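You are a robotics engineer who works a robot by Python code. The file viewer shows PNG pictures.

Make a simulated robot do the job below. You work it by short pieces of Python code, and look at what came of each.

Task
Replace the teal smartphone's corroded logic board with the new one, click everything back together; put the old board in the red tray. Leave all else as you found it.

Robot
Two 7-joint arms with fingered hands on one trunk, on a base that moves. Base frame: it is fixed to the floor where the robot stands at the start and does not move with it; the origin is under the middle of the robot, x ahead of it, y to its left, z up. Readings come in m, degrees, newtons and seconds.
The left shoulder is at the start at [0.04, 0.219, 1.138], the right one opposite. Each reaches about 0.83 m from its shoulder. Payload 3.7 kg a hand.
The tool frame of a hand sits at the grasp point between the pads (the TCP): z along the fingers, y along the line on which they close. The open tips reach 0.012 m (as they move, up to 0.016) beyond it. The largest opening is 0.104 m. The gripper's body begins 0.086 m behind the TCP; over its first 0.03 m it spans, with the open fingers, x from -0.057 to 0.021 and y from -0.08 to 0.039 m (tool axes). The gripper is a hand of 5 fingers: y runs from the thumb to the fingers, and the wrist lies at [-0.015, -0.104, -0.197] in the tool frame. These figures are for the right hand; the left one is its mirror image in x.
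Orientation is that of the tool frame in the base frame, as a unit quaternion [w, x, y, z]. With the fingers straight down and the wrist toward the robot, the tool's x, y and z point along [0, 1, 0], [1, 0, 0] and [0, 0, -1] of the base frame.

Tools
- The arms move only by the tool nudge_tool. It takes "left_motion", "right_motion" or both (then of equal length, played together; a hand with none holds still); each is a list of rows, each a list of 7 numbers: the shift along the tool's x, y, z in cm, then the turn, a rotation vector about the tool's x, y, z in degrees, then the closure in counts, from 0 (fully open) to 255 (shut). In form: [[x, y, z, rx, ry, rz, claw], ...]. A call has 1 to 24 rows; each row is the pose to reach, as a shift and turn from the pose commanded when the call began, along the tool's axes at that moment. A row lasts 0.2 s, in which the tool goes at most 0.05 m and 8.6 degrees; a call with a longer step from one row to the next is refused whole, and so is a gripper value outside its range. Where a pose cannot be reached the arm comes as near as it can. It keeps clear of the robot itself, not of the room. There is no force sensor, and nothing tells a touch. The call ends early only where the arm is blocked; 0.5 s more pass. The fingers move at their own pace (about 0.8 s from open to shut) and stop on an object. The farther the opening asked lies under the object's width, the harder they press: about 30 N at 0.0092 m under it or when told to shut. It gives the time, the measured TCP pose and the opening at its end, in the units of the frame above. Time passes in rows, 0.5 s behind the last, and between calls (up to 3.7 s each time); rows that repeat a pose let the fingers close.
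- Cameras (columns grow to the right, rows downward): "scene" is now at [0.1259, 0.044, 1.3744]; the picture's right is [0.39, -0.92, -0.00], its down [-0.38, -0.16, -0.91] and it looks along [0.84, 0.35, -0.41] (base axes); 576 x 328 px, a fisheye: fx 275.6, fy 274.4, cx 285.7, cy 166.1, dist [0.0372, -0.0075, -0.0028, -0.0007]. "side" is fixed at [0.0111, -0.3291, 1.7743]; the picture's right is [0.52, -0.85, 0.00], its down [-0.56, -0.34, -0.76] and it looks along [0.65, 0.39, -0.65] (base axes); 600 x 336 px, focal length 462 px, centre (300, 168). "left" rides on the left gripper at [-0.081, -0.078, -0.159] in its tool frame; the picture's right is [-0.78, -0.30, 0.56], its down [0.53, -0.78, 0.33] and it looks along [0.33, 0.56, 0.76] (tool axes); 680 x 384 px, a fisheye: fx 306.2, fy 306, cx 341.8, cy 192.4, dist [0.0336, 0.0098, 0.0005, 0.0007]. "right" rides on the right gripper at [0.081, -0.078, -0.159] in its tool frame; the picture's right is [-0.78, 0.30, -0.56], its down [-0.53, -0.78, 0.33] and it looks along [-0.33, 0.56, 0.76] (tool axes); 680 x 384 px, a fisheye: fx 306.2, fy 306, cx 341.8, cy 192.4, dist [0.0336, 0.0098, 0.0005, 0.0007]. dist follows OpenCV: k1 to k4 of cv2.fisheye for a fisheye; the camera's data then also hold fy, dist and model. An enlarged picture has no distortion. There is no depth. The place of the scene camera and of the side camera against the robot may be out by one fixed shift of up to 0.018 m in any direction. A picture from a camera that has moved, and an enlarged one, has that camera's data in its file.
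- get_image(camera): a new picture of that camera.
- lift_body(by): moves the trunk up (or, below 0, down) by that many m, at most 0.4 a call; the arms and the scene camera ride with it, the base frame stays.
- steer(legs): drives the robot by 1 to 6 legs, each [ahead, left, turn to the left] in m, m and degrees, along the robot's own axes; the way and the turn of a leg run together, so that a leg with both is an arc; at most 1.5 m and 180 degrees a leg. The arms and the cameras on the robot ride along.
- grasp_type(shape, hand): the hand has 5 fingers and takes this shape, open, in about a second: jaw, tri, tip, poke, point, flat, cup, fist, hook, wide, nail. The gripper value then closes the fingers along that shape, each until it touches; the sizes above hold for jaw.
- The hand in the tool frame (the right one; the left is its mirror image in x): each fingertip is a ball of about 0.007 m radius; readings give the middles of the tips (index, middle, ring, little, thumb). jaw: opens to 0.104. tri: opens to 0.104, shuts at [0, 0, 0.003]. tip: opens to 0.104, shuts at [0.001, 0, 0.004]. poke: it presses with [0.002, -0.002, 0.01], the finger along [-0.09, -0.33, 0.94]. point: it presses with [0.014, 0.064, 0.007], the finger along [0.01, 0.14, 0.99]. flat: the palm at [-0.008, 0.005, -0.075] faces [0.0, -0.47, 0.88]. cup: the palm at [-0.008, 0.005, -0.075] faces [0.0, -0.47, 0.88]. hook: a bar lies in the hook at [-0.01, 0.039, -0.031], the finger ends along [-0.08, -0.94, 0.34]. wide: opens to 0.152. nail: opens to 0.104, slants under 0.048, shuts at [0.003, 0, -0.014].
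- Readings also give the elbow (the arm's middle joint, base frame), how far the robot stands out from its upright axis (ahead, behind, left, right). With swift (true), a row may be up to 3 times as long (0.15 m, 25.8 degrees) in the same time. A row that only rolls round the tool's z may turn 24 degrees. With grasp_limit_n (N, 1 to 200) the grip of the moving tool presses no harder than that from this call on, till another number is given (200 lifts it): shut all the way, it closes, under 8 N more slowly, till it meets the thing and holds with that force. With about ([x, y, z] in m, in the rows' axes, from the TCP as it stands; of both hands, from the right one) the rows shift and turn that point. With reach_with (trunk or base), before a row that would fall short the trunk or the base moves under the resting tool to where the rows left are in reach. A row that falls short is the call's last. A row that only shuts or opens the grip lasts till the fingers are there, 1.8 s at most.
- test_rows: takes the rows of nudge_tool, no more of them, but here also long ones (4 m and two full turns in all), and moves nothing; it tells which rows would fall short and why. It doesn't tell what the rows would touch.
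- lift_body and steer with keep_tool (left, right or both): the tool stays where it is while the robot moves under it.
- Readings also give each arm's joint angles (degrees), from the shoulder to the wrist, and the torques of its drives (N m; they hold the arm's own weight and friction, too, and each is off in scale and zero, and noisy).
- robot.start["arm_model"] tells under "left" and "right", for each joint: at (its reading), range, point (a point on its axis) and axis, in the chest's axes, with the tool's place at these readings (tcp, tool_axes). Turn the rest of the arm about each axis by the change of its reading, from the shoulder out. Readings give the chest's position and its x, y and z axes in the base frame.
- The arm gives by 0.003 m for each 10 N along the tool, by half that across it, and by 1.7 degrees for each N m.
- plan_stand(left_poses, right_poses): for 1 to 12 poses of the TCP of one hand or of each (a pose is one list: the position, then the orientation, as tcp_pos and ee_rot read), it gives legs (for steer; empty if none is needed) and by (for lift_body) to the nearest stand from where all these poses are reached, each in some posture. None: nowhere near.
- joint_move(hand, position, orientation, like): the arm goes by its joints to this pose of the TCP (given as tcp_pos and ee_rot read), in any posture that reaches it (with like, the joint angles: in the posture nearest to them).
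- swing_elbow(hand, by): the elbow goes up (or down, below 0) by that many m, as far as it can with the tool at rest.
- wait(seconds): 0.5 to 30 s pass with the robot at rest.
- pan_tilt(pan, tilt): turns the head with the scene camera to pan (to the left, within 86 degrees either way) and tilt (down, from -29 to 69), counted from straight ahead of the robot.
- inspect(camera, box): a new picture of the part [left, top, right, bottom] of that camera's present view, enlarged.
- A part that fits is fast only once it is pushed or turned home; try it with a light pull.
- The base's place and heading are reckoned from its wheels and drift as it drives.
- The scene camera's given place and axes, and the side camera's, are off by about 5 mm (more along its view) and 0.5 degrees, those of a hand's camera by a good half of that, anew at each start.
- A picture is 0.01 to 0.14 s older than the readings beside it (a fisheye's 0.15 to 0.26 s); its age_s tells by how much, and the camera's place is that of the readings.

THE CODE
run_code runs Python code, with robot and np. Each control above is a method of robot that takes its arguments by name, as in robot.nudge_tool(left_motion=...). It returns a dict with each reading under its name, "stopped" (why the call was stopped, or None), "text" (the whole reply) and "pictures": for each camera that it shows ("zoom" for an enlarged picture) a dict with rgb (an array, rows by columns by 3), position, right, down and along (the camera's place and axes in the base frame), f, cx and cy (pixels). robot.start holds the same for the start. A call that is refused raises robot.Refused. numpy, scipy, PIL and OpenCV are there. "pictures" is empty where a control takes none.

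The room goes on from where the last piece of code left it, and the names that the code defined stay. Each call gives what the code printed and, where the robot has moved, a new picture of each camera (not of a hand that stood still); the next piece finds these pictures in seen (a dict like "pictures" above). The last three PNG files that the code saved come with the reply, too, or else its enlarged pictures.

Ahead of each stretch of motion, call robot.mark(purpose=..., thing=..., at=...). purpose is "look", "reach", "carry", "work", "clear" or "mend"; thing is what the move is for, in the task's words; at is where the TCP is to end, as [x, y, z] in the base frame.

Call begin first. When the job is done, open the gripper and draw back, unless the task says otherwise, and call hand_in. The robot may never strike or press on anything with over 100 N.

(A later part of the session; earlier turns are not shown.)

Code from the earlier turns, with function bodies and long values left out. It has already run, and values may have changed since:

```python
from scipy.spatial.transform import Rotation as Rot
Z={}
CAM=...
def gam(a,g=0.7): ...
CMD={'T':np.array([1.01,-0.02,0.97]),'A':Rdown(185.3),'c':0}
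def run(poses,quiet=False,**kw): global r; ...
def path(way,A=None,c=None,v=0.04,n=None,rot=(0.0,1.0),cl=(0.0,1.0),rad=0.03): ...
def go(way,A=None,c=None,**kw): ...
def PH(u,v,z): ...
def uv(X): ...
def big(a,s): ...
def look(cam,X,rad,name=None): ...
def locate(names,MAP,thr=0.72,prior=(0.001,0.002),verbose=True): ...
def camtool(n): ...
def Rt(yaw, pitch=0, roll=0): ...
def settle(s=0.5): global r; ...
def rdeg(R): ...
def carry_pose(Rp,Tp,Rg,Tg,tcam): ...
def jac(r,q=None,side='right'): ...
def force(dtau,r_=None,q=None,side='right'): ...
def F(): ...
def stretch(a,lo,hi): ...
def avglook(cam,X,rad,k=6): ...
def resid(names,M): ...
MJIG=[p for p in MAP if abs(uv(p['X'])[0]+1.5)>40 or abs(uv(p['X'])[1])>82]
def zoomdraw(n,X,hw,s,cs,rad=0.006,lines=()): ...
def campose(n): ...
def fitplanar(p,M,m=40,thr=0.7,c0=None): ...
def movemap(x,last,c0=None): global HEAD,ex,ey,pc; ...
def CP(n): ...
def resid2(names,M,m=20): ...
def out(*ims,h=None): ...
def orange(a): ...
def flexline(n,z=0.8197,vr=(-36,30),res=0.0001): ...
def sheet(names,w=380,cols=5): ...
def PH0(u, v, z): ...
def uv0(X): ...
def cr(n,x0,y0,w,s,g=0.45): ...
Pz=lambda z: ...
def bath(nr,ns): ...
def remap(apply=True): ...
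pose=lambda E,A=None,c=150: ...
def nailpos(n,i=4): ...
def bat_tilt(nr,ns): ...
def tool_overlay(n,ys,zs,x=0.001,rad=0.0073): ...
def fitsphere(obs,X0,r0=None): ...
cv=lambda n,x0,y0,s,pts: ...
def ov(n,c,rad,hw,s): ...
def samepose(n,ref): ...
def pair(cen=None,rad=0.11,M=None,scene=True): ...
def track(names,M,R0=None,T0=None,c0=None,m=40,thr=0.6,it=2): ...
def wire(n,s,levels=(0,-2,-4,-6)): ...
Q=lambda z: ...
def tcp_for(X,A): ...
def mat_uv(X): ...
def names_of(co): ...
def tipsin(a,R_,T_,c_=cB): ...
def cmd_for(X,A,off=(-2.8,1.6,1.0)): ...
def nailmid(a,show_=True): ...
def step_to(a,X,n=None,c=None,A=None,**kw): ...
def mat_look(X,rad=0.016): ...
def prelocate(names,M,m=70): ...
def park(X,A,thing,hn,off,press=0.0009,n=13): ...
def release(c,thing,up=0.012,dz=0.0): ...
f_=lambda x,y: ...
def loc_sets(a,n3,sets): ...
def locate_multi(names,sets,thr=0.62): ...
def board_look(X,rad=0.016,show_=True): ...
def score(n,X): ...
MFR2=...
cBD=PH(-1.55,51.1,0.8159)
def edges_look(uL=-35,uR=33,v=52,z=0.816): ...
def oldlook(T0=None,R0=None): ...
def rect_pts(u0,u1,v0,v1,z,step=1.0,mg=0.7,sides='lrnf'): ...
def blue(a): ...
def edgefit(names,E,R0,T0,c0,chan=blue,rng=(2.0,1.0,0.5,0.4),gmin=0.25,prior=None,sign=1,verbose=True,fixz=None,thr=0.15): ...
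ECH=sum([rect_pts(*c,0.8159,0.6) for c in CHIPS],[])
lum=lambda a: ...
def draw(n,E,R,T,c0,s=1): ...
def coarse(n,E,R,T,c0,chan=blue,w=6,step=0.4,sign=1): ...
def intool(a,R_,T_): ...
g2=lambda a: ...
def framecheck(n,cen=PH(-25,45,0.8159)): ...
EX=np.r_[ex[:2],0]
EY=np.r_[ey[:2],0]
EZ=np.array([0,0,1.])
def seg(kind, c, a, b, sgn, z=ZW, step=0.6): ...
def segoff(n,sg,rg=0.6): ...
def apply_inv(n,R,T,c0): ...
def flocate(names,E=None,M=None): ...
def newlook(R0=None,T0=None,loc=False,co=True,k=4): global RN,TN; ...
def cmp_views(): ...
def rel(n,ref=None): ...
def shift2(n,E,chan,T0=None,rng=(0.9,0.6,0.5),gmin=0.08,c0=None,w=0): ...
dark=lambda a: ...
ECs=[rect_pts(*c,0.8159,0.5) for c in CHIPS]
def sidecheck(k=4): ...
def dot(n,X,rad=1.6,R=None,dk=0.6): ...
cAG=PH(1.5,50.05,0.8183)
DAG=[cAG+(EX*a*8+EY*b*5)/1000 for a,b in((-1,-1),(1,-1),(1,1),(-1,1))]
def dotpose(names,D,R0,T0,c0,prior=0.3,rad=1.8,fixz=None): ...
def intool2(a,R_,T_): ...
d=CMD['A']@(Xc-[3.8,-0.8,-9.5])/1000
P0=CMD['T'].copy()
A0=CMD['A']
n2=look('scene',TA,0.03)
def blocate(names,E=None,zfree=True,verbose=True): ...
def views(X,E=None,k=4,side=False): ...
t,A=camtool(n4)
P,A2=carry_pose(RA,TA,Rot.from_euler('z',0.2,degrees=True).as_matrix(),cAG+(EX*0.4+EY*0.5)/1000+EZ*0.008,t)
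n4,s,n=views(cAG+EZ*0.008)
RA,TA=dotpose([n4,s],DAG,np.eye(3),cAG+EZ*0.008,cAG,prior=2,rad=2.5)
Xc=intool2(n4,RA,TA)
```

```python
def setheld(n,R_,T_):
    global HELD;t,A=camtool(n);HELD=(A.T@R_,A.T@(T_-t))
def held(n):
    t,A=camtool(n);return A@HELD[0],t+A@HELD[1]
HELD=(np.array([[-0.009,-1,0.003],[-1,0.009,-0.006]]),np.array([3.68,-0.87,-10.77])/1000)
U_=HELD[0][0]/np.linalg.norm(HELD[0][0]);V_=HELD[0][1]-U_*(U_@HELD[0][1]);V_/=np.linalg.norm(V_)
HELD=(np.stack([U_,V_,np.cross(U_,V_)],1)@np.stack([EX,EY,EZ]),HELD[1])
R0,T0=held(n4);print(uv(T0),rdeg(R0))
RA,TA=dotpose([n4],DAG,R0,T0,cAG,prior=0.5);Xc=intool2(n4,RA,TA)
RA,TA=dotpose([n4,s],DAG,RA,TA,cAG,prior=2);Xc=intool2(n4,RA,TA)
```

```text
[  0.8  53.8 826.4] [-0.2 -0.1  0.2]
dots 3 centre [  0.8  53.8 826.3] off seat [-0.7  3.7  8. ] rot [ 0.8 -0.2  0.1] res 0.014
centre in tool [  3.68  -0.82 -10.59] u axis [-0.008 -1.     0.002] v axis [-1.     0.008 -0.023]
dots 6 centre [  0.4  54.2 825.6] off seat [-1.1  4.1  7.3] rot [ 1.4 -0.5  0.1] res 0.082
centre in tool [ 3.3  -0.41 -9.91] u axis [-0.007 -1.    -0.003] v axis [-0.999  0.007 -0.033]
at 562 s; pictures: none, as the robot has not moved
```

```python
DAG=[cAG+(EX*a*8.03+EY*b*5.02)/1000 for a,b in((-1,-1),(1,-1),(1,1),(-1,1))]
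setheld(n4,RA,TA)
def move_part(n,R_,T_,Tg,thing,Rg=np.eye(3),tilt=False,rows=4,gain=1.0):
    t,A=camtool(n)
    if not tilt:
        yaw=Rot.from_matrix(Rg@R_.T).as_rotvec()[2];Rg=Rot.from_rotvec([0,0,yaw]).as_matrix()@R_
    P,A2=carry_pose(R_,T_,Rg,Tg,t);d=(P-CMD['T'])*[gain,gain,1];P=CMD['T']+d
    robot.mark(purpose='carry',thing=thing,at=[float(x) for x in P])
    c=CMD['c'];P0=CMD['T'].copy()
    ps=[(P0+d*[1,1,0.15],A2,c)] if np.linalg.norm(d[:2])<0.002 else [(P0+d*[0.5,0.5,0.05],A2,c),(P0+d*[1,1,0.15],A2,c)]
    ps+=[(P0+d*[1,1,f],A2,c) for f in np.linspace(0.15,1,rows)[1:]]
    run(ps)
def agm():
    global RA,TA,n4,s,n
    n4,s,n=views(TA);R0,T0=held(n4)
    RA,TA=dotpose([n4,s],DAG,R0,T0,cAG,prior=1);intool2(n4,RA,TA)
move_part(n4,RA,TA,cAG+EZ*0.0028,'silver shield can')
TA=cAG+EZ*0.003;agm()
n2=avglook('scene',TA,0.03,3);out(gam(Z[n4]['rgb']),big(gam(Z[n2]['rgb'])[188:388,188:388],4),h=800)
```

```text
t 563.1 stop None tcp [1.0642 0.1232 0.8098] err mm [-2.1 -0.1 -1.8] deg [-0.23 -0.19 -0.27] w 0.0183 
  tips [0.0032, 0.0152, -0.0131] [-0.0096, -0.004, -0.0513] [0.0034, -0.0164, -0.0152] 
  q [71.1, 53.4, -82.7, 62.0, 121.6, -73.2, -87.4] tau [11.73, 4.37, 6.19, 1.42, 0.51, 0.04, 0.01] chest [0.7904, -0.4225, 1.1379]
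right board refine [0.3 0.5 0.1] [ 0.  0. -0.]
scene board refine [-0.1 -0.2  0. ] [-0.   0.  -0.4]
dots 6 centre [  1.2  50.7 822.6] off seat [-0.3  0.6  4.3] rot [ 1.  -0.7  0.2] res 0.082
centre in tool [  3.5   -0.67 -10.38] u axis [-0.009 -1.    -0.006] v axis [-1.     0.009 -0.026]
at 563 s; pictures: scene, right, side, v286.png
```

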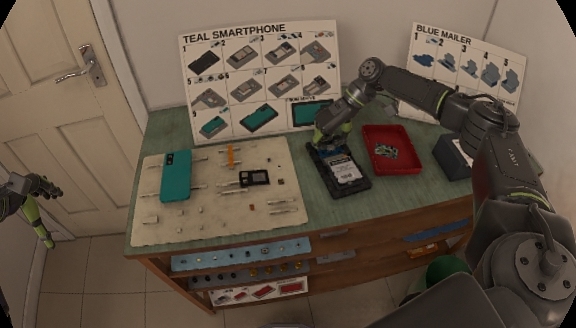

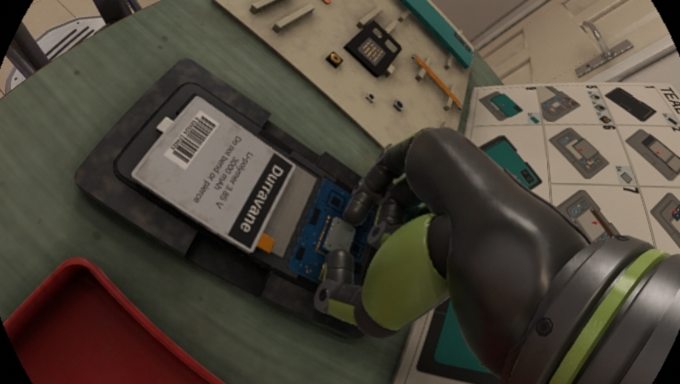

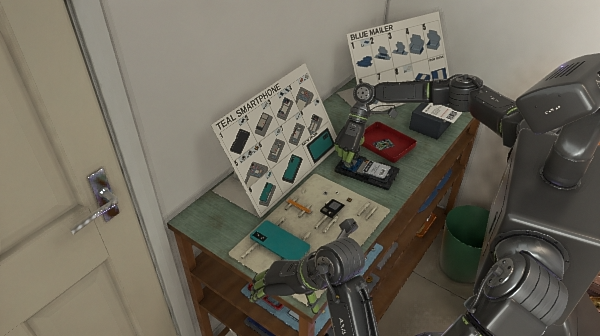

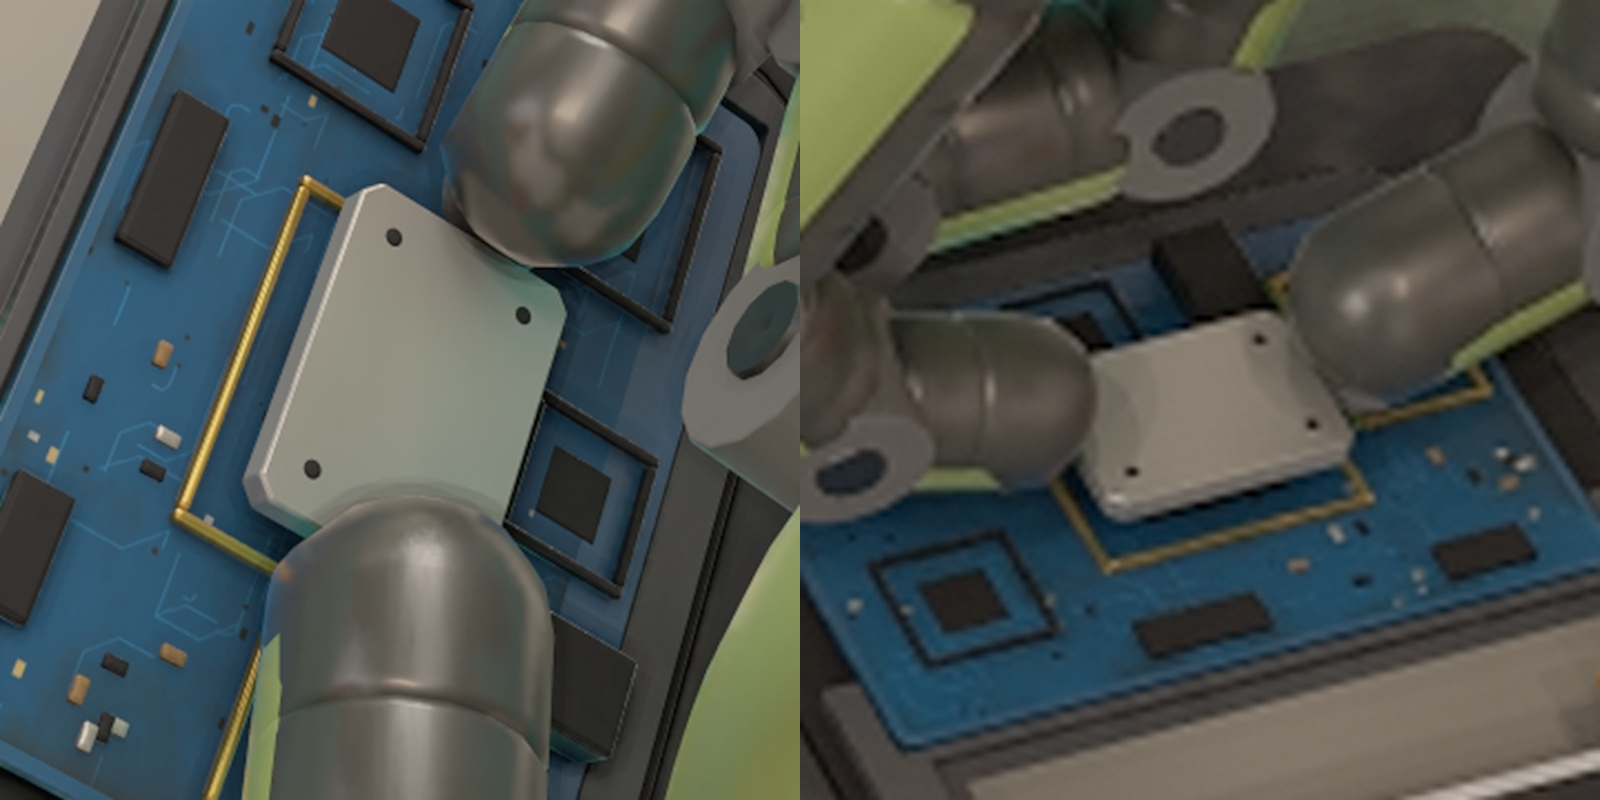

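```python
HELD=(HELD[0],np.array([3.43,-0.57,-10.2])/1000)
R0,T0=held(n4);print(uv(T0)-uv(cAG))
move_part(n4,R0,T0,cAG+EZ*0.0014,'silver shield can',rows=3)
TA=cAG+EZ*0.0015;agm();R0,T0=held(n4);print(uv(T0)-uv(cAG));F()
n2=avglook('scene',TA,0.03,3);out(gam(Z[n4]['rgb']),big(gam(Z[n2]['rgb'])[188:388,188:388],4),h=800)
```

```text
[-0.4  0.6  4.1]
t 564.0 stop None tcp [1.0643 0.1219 0.8089] err mm [-2.5 -0.7 -0.1] deg [-0.16 -0.1  -0.21] w 0.0182 
  tips [0.0032, 0.0152, -0.0131] [-0.0096, -0.004, -0.0513] [0.0034, -0.0164, -0.0152] 
  q [70.8, 53.3, -82.6, 61.7, 121.6, -73.2, -87.8] tau [11.67, 3.95, 6.04, 1.06, 0.43, 0.0, 0.0] chest [0.7904, -0.4225, 1.1379]
right board refine [0.3 0.5 0.1] [ 0.  0. -0.]
scene board refine [-0.1  0.1  0. ] [-0. -0. -0.]
dots 6 centre [  2.2  49.3 819.6] off seat [ 0.7 -0.8  1.3] rot [ 1.2 -0.2  0.1] res 0.167
centre in tool [ 3.43 -0.51 -9.9 ] u axis [-0.008 -1.     0.002] v axis [-1.     0.008 -0.03 ]
[ 0.7 -0.8  1.6]
  F [ 0.2 -0.1  0.1]
at 564 s; pictures: scene, side, v287.png
```

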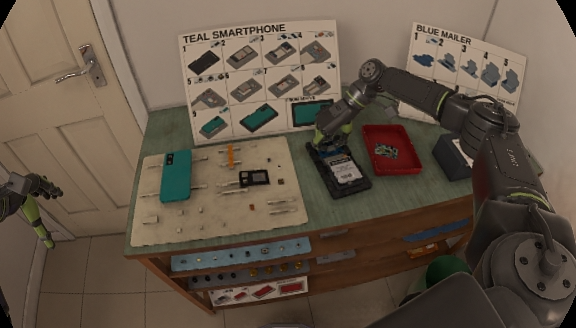

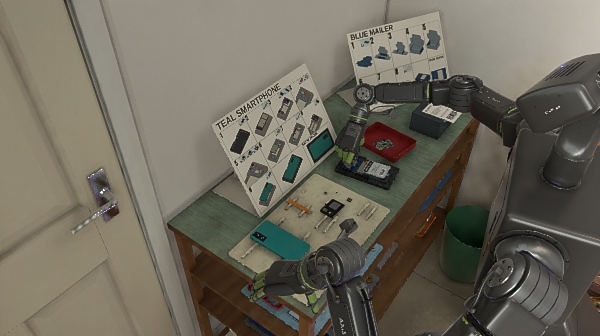

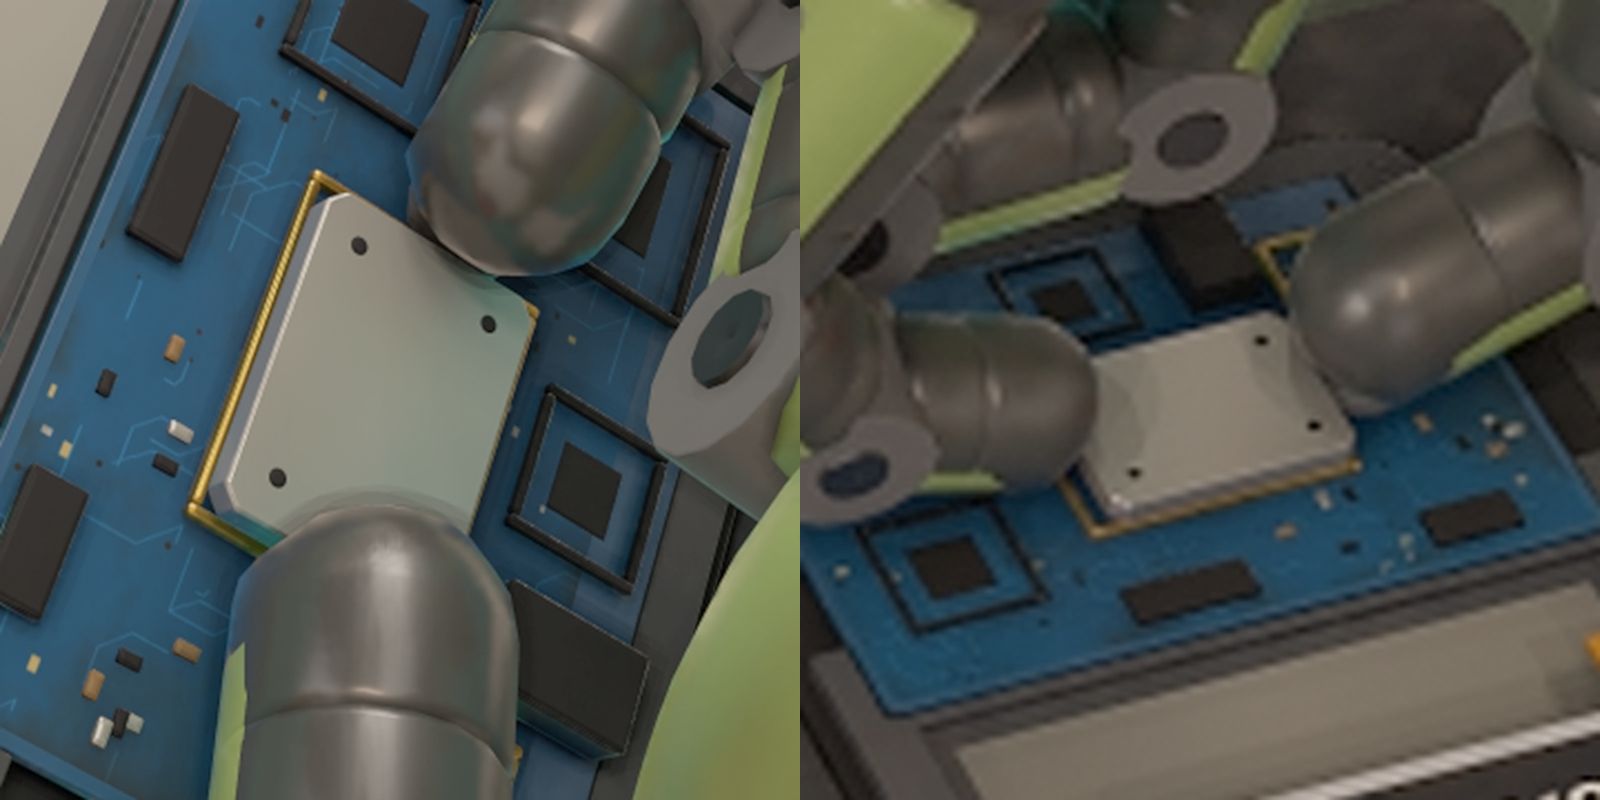

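```python
def trim(du,dv,dz,thing,yaw=0,purpose='carry'):
    P=CMD['T']+(EX*du+EY*dv+EZ*dz)/1000;A2=Rot.from_euler('z',yaw,degrees=True).as_matrix()@CMD['A']
    robot.mark(purpose=purpose,thing=thing,at=[float(x) for x in P]);run([(P,A2,CMD['c'])])
trim(-0.7,0.8,-0.1,'silver shield can')
agm();R0,T0=held(n4);print(uv(T0)-uv(cAG));F()
n2=avglook('scene',TA,0.03,3);out(gam(Z[n4]['rgb']),big(gam(Z[n2]['rgb'])[188:388,188:388],4),h=800)
```

```text
t 564.7 stop None tcp [1.065  0.1228 0.8082] err mm [-1.1 -0.5 -0.7] deg [-0.23 -0.19 -0.21] w 0.0182 
  tips [0.0032, 0.0152, -0.0131] [-0.0096, -0.004, -0.0513] [0.0034, -0.0164, -0.0152] 
  q [70.8, 53.2, -82.6, 61.7, 121.5, -73.1, -87.7] tau [11.73, 3.89, 6.13, 1.15, 0.54, 0.03, -0.04] chest [0.7904, -0.4226, 1.1379]
right board refine [ 0.1  0.5 -0.1] [ 0.   0.  -0.1]
scene board refine [ 1.6 -1.3  0. ] [ 0.  -0.  -0.2]
dots 6 centre [  0.8  49.8 819. ] off seat [-0.7 -0.3  0.7] rot [ 0.3 -0.2  0.3] res 0.043
centre in tool [  3.47  -0.69 -10.37] u axis [-0.01  -1.     0.001] v axis [-1.     0.01  -0.015]
[-0.8 -0.3  0.5]
  F [-0.2  0.1  0.2]
at 565 s; pictures: scene, side, v288.png
```

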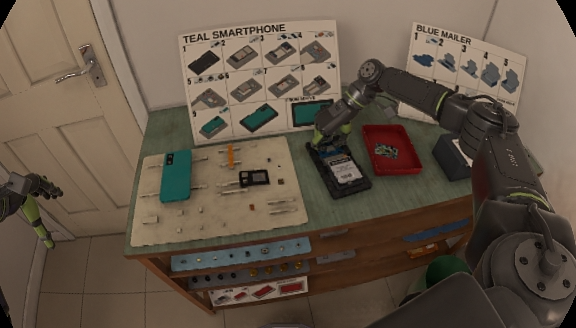

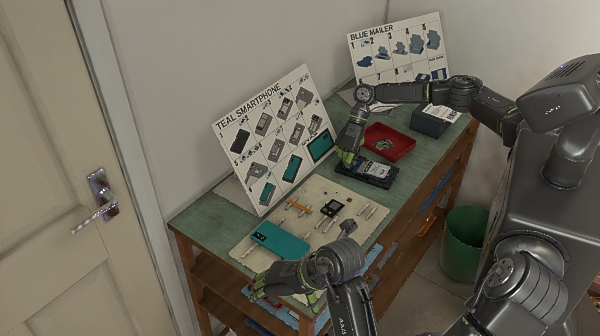

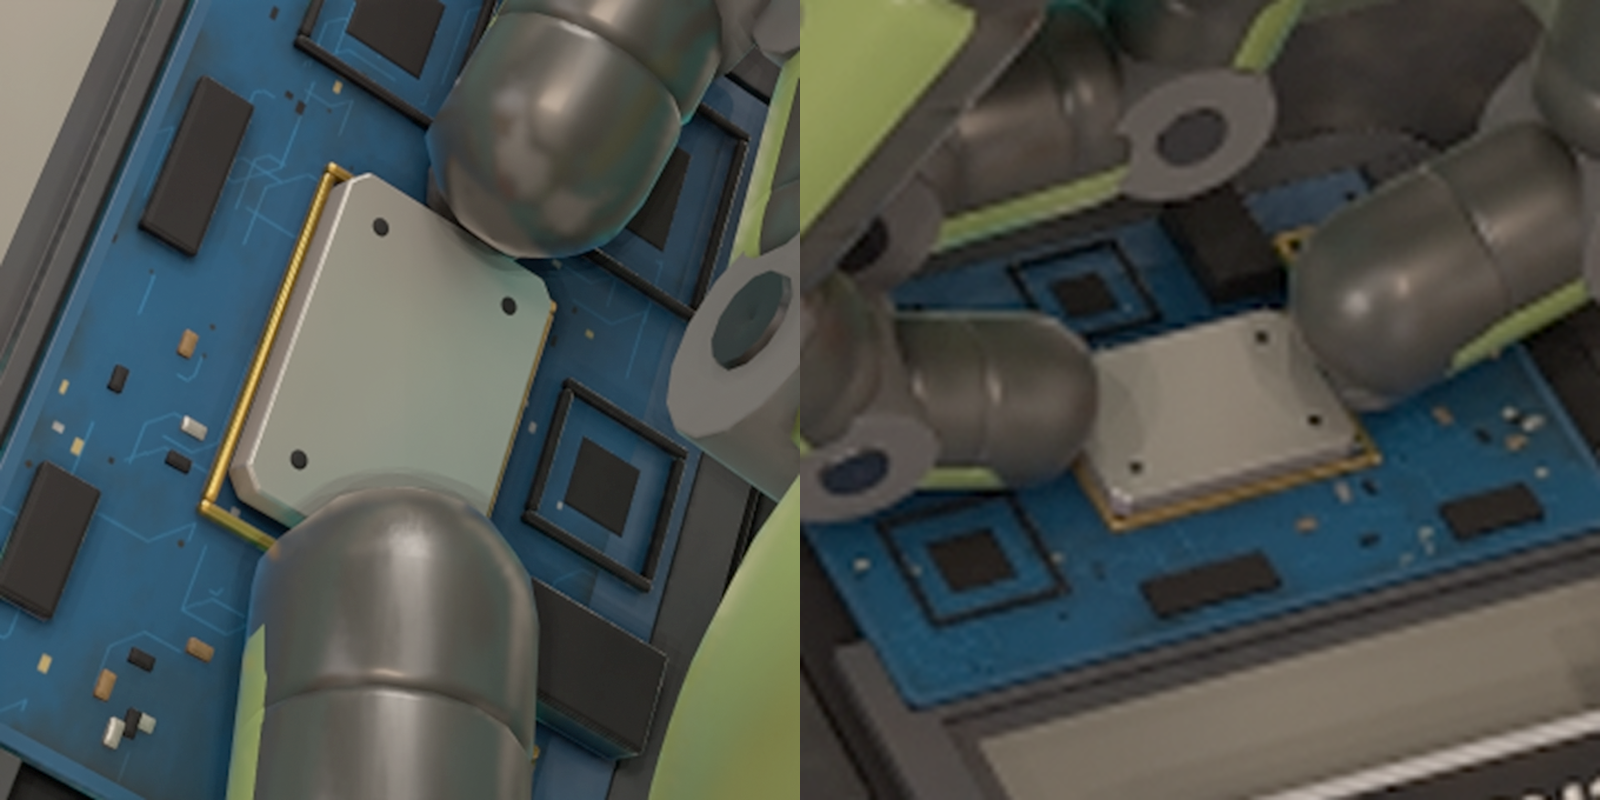

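```python
trim(0.5,0.2,-0.4,'silver shield can')
agm();R0,T0=held(n4);print(uv(T0)-uv(cAG));F()
n2=avglook('scene',TA,0.03,3);out(gam(Z[n4]['rgb']),big(gam(Z[n2]['rgb'])[188:388,188:388],4),h=800)
```

```text
t 565.2 stop None tcp [1.0638 0.1237 0.809 ] err mm [-2.7  0.1  0.5] deg [-0.16 -0.1  -0.12] w 0.0183 
  tips [0.0031, 0.0173, -0.014] [-0.0096, -0.004, -0.0513] [0.0032, -0.0162, -0.0153] 
  q [70.7, 53.1, -82.5, 61.2, 121.6, -73.3, -88.0] tau [10.83, 4.73, 5.8, 0.58, 0.32, -0.06, -0.07] chest [0.7902, -0.4228, 1.1379]
right board refine [0.  0.5 0. ] [ 0.  -0.  -0.1]
scene board refine [ 1.3 -1.4  0. ] [-0.   0.  -0.1]
dots 6 centre [  0.9  49.8 819.2] off seat [-0.6 -0.3  0.9] rot [ 0.2 -0.7  0.3] res 0.087
centre in tool [  3.52  -0.82 -10.5 ] u axis [-0.009 -1.    -0.007] v axis [-1.     0.009 -0.014]
[-0.9 -0.2  0.6]
  F [ 0.7 -0.3 -0.5]
at 565 s; pictures: scene, side, v289.png
```

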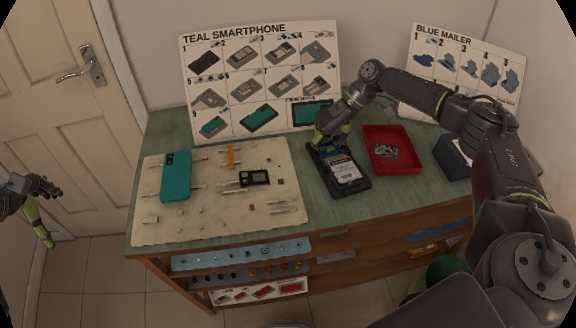

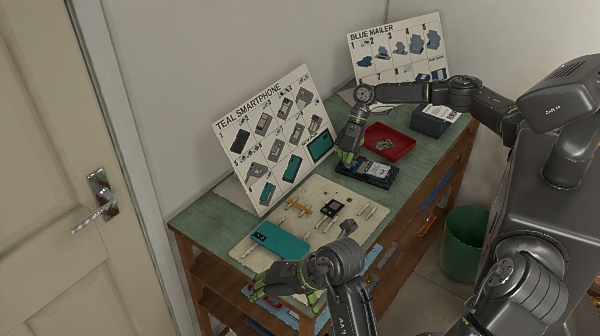

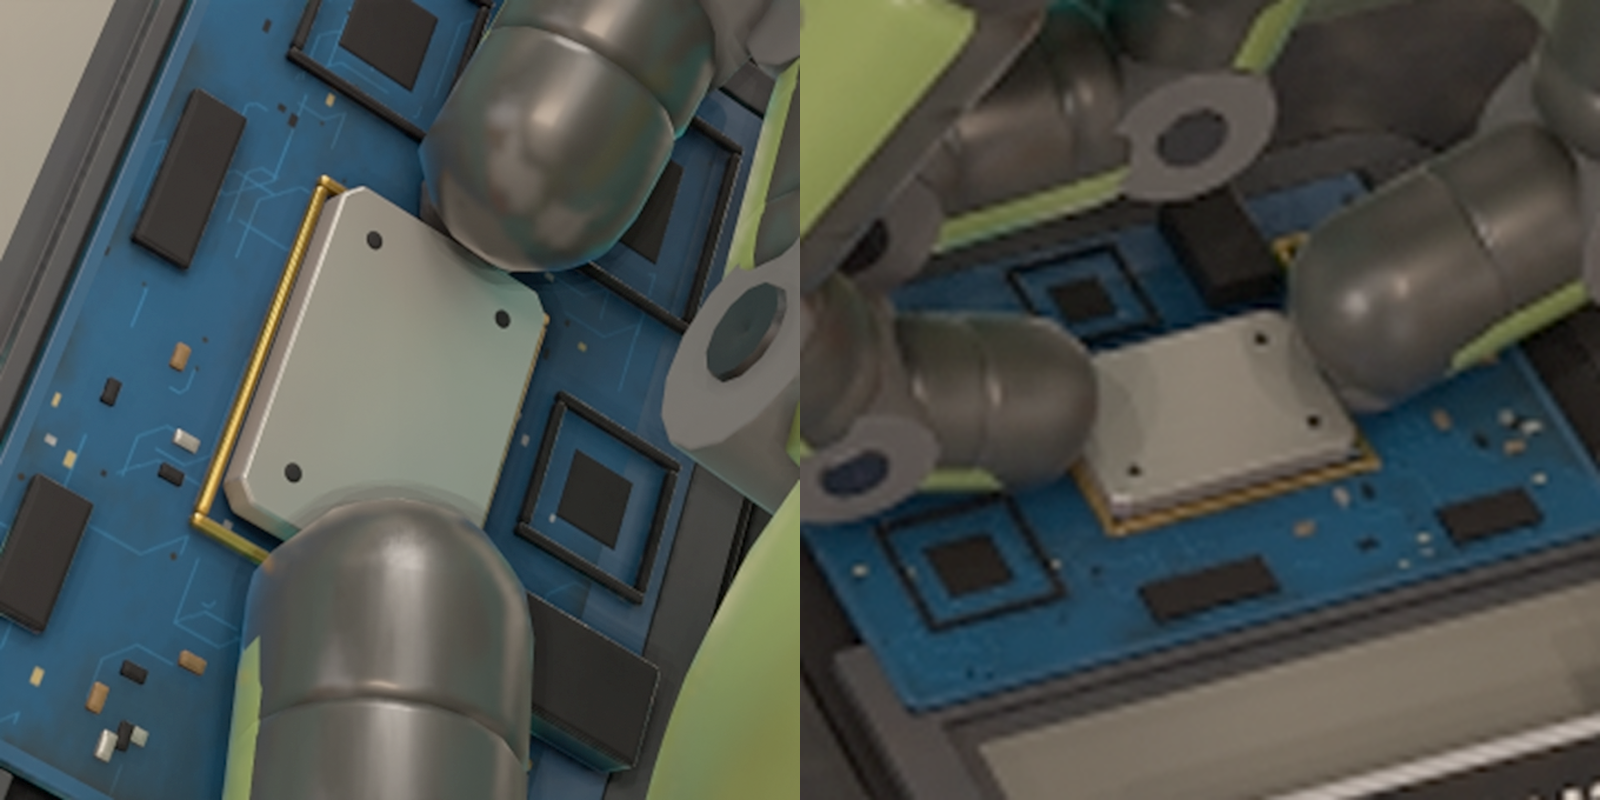

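```python
trim(0.7,0.2,0.0,'silver shield can')
agm();R0,T0=held(n4);print(uv(T0)-uv(cAG));F()
n2=avglook('scene',TA,0.03,3);out(gam(Z[n4]['rgb']),big(gam(Z[n2]['rgb'])[188:388,188:388],4),h=800)
```

```text
t 565.6 stop None tcp [1.0643 0.1235 0.8091] err mm [-2.9 -0.3  0.6] deg [-0.16 -0.1  -0.21] w 0.0183 
  tips [0.0031, 0.0173, -0.014] [-0.0096, -0.004, -0.0513] [0.002, -0.0156, -0.0148] 
  q [70.7, 53.2, -82.5, 61.3, 121.6, -73.3, -87.9] tau [11.62, 5.08, 5.58, 1.22, 0.21, -0.2, 0.01] chest [0.7902, -0.4227, 1.1379]
right board refine [ 0.   0.5 -0.1] [-0.  0. -0.]
scene board refine [ 1.6 -1.3  0. ] [-0.   0.  -0.1]
dots 6 centre [  1.   50.4 818.9] off seat [-0.5  0.3  0.6] rot [ 0.7 -0.3  0.7] res 0.019
centre in tool [  3.59  -0.48 -10.58] u axis [-0.017 -1.    -0.001] v axis [-1.     0.017 -0.022]
[-0.4  0.5  0.2]
  F [ 1.4 -1.   0.1]
at 566 s; pictures: scene, side, v290.png
```

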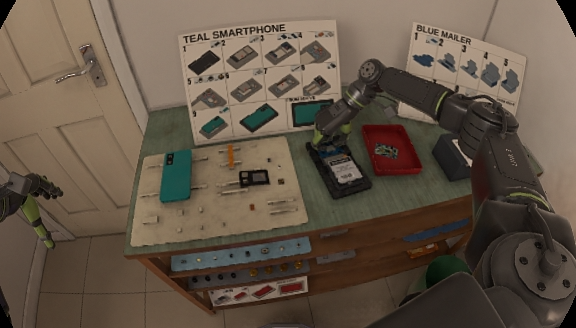

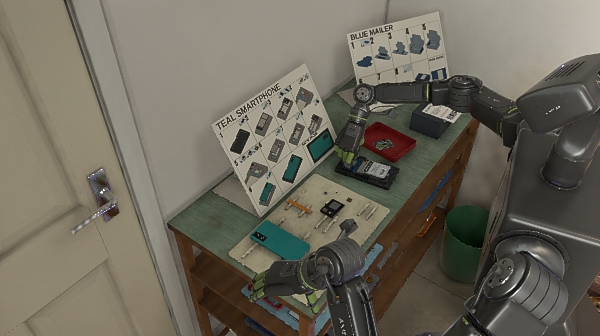

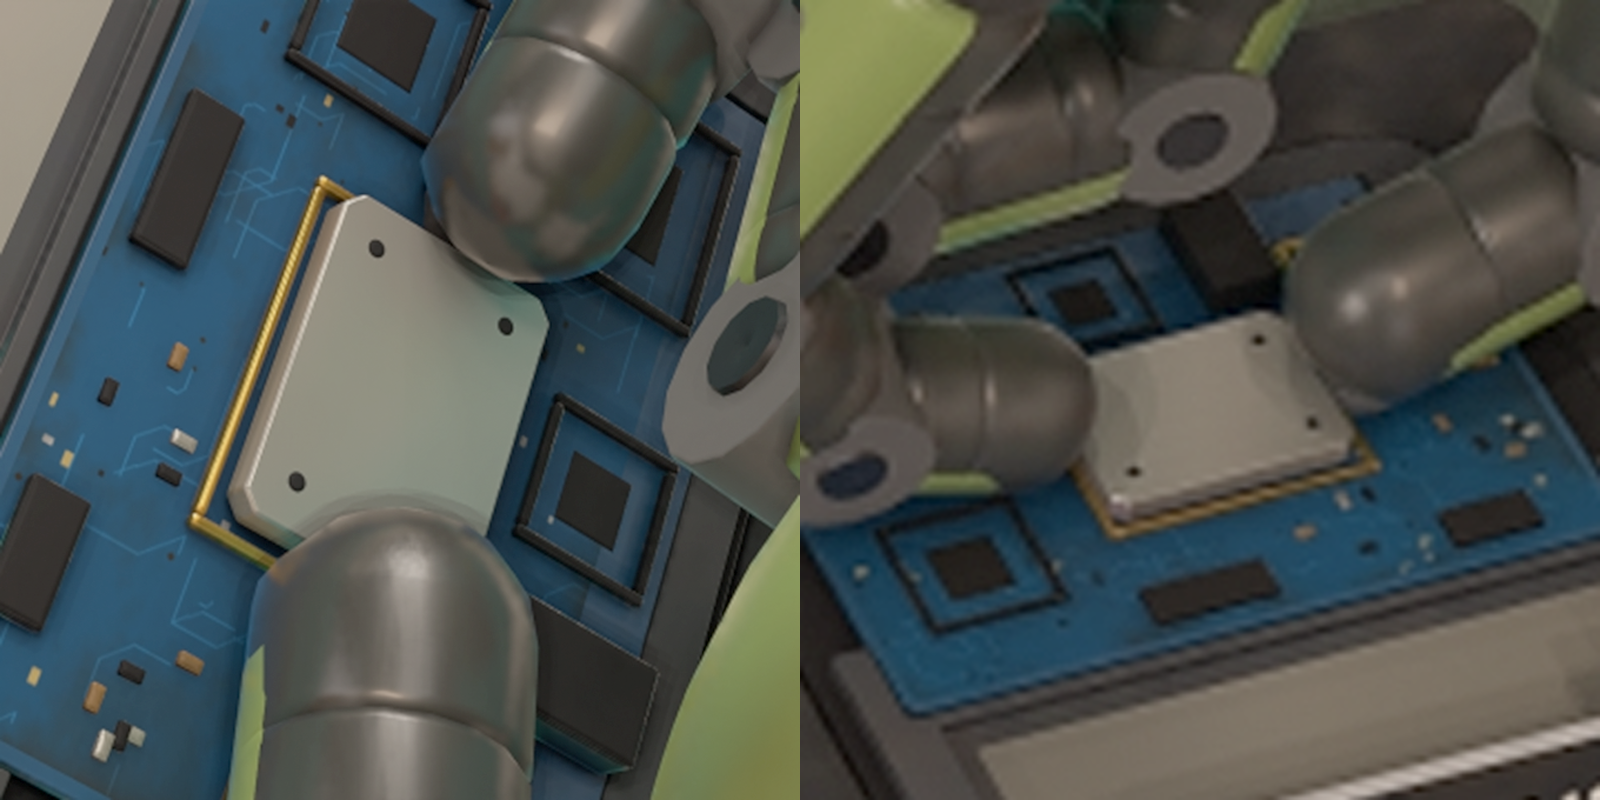

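```python
release(203,'silver shield can',0.008)
n4,s,n=views(cAG)
RA,TA=dotpose([n4,s],DAG,np.eye(3),cAG+EZ*0.0007,cAG,prior=3)
n2=avglook('scene',TA,0.03,3);out(gam(Z[n4]['rgb']),big(gam(Z[n2]['rgb'])[188:388,188:388],4),h=800)
```

```text
right board refine [0.4 0.3 0.1] [ 0. -0. -0.]
scene board refine [-0.1 -0.1  0. ] [-0.   0.   0.3]
dots 6 centre [  1.5  50.3 818.3] off seat [0.  0.2 0. ] rot [ 0.1 -0.2 -0.1] res 0.036
at 567 s; pictures: scene, right, side, v291.png
```

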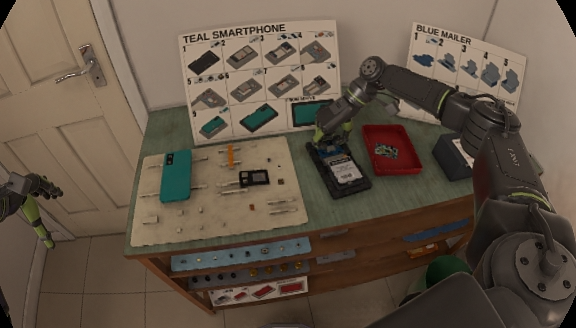

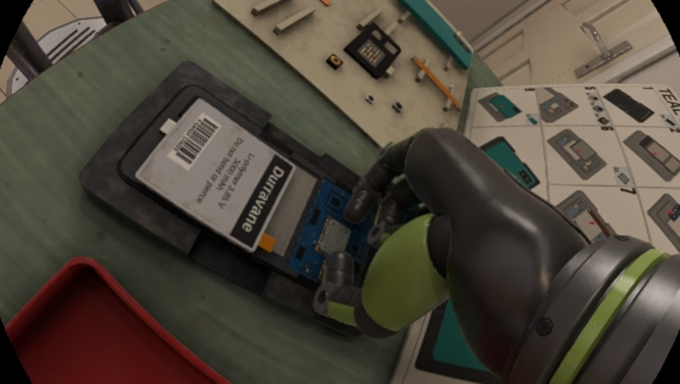

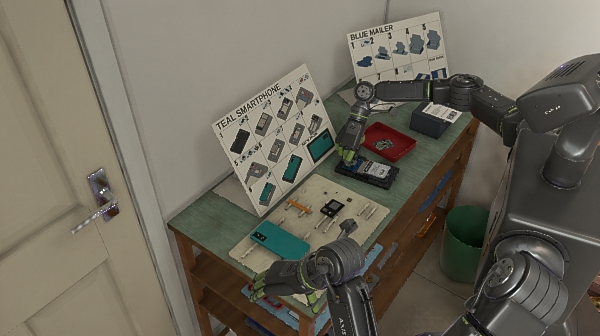

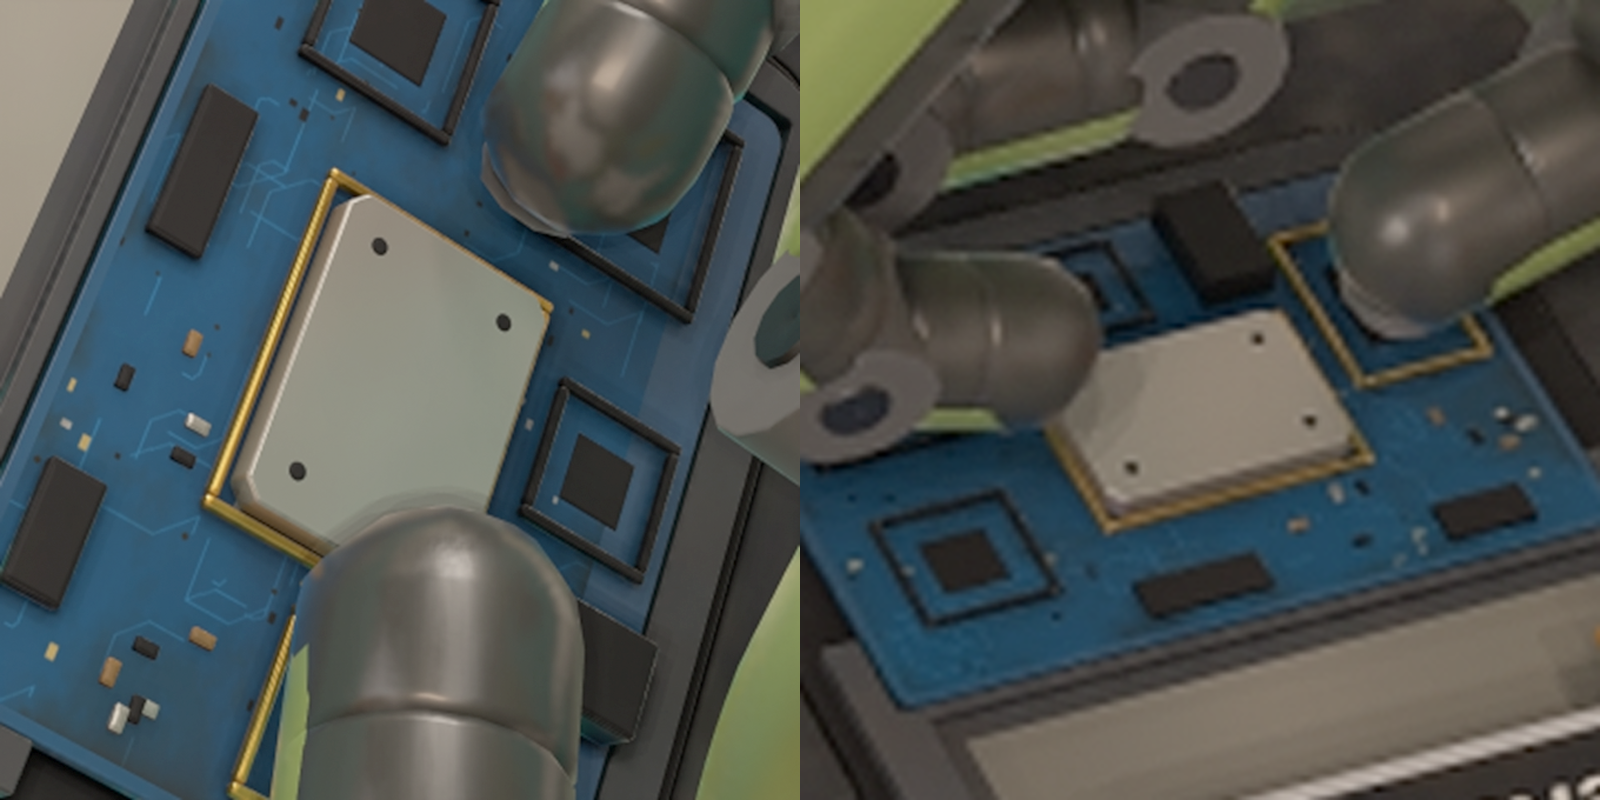

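```python
PRE=(n4,s)
def press(nimg,X,thing,depth=0.0045,c=250,up=0.010,drag=None,A=None):
    A=CMD['A'] if A is None else A
    d=np.array(X)-nailmid(nimg,False);P=CMD['T']+d;h=-d[2]
    robot.mark(purpose='work',thing=thing,at=[float(x) for x in P-EZ*depth])
    ps=[(CMD['T']+d*[0.6,0.6,0.0],A,c),(CMD['T']+d*[1,1,0.35],A,c),(P+EZ*0.0012,A,c),(P-EZ*0.001,A,c),(P-EZ*depth*0.6,A,c),(P-EZ*depth,A,c),(P-EZ*depth,A,c)]
    run(ps,grasp_limit_n=5);F();return P
Pp=press(n4,cAG+EY*0.001,'silver shield can')
n4,s,n=views(cAG)
RA,TA=dotpose([n4,s],DAG,np.eye(3),cAG,cAG,prior=3)
n2=avglook('scene',TA,0.03,3);out(gam(Z[n4]['rgb']),big(gam(Z[n2]['rgb'])[188:388,188:388],4),h=800)
```

```text
t 568.8 stop None tcp [1.0639 0.1225 0.8093] err mm [-1.6 -1.6  2. ] deg [-0.16 -0.1  -0.21] w 0.0029 
  tips [0.005, 0.0079, -0.0155] [-0.0084, -0.004, -0.048] [0.0032, -0.0093, -0.0151] 
  q [70.5, 53.1, -82.0, 61.4, 121.3, -73.4, -87.7] tau [10.11, 3.62, 4.97, 0.76, 0.23, 0.0, -0.1] chest [0.7902, -0.4229, 1.139]
  F [-0.3 -0.1 -3.2]
right board refine [1.7 0.1 0.6] [ 0.  0. -0.]
scene board refine [ 1.9 -1.5  0. ] [ 0.  -0.  -0.1]
dots 4 centre [  1.5  50.3 818.3] off seat [0.  0.2 0. ] rot [ 0.  -0.4 -0.1] res 0.088
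at 570 s; pictures: scene, right, side, v292.png
```

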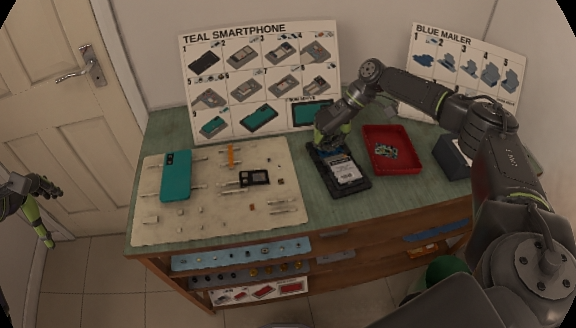

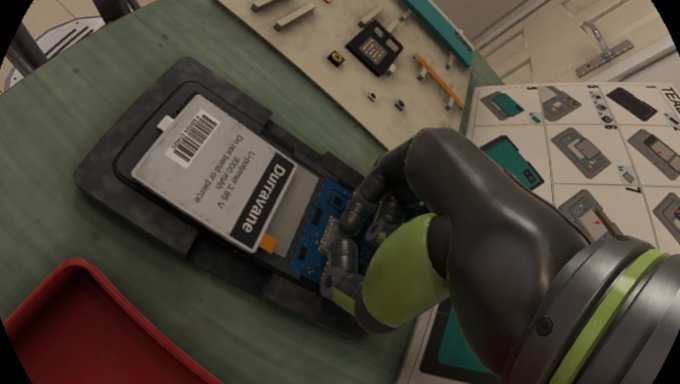

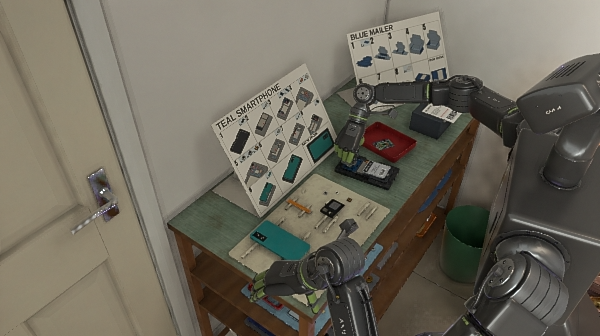

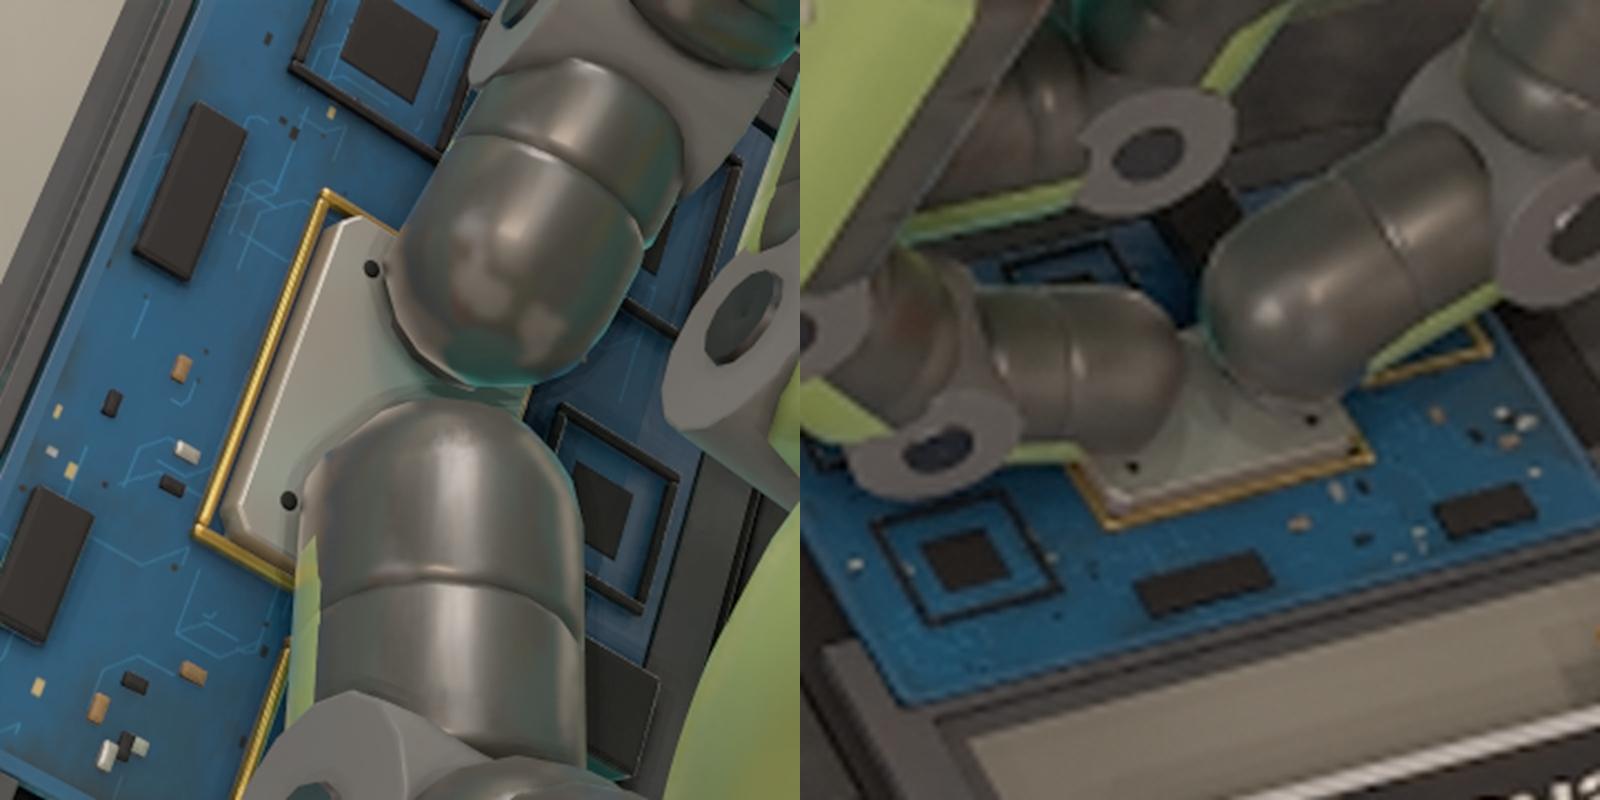

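```python
P0=CMD['T'].copy();A0=CMD['A']
robot.mark(purpose='work',thing='silver shield can',at=[float(x) for x in P0-EZ*0.0045])
run([(P0-EZ*z,A0,250) for z in (0.0015,0.003,0.0045,0.0045)]);F()
n4,s,n=views(cAG)
RA,TA=dotpose([n4,s],DAG,np.eye(3),cAG,cAG,prior=3)
n2=avglook('scene',TA,0.03,3);out(gam(Z[n4]['rgb']),big(gam(Z[n2]['rgb'])[188:388,188:388],4),h=800)
```

```text
t 571.1 stop None tcp [1.0618 0.1237 0.809 ] err mm [-3.7 -0.4  6.2] deg [ 0.    0.06 -0.21] w 0.0037 
  tips [0.0046, 0.0079, -0.0145] [-0.0074, -0.0041, -0.0472] [0.0018, -0.0093, -0.0165] 
  q [70.3, 52.8, -81.7, 60.8, 121.4, -73.4, -88.1] tau [6.87, 1.86, 2.34, 0.84, -0.42, 0.44, -0.13] chest [0.7906, -0.4239, 1.1366]
  F [ -2.2   1.2 -12.4]
right board refine [ 0.1  0.4 -0.1] [ 0.   0.  -0.1]
scene board refine [ 1.7 -1.7  0. ] [-0.   0.  -0.3]
dots 4 centre [  1.4  50.5 818.2] off seat [-0.1  0.4 -0.1] rot [ 0.  -0.2  0.1] res 0.062
at 571 s; pictures: scene, side, v293.png
```

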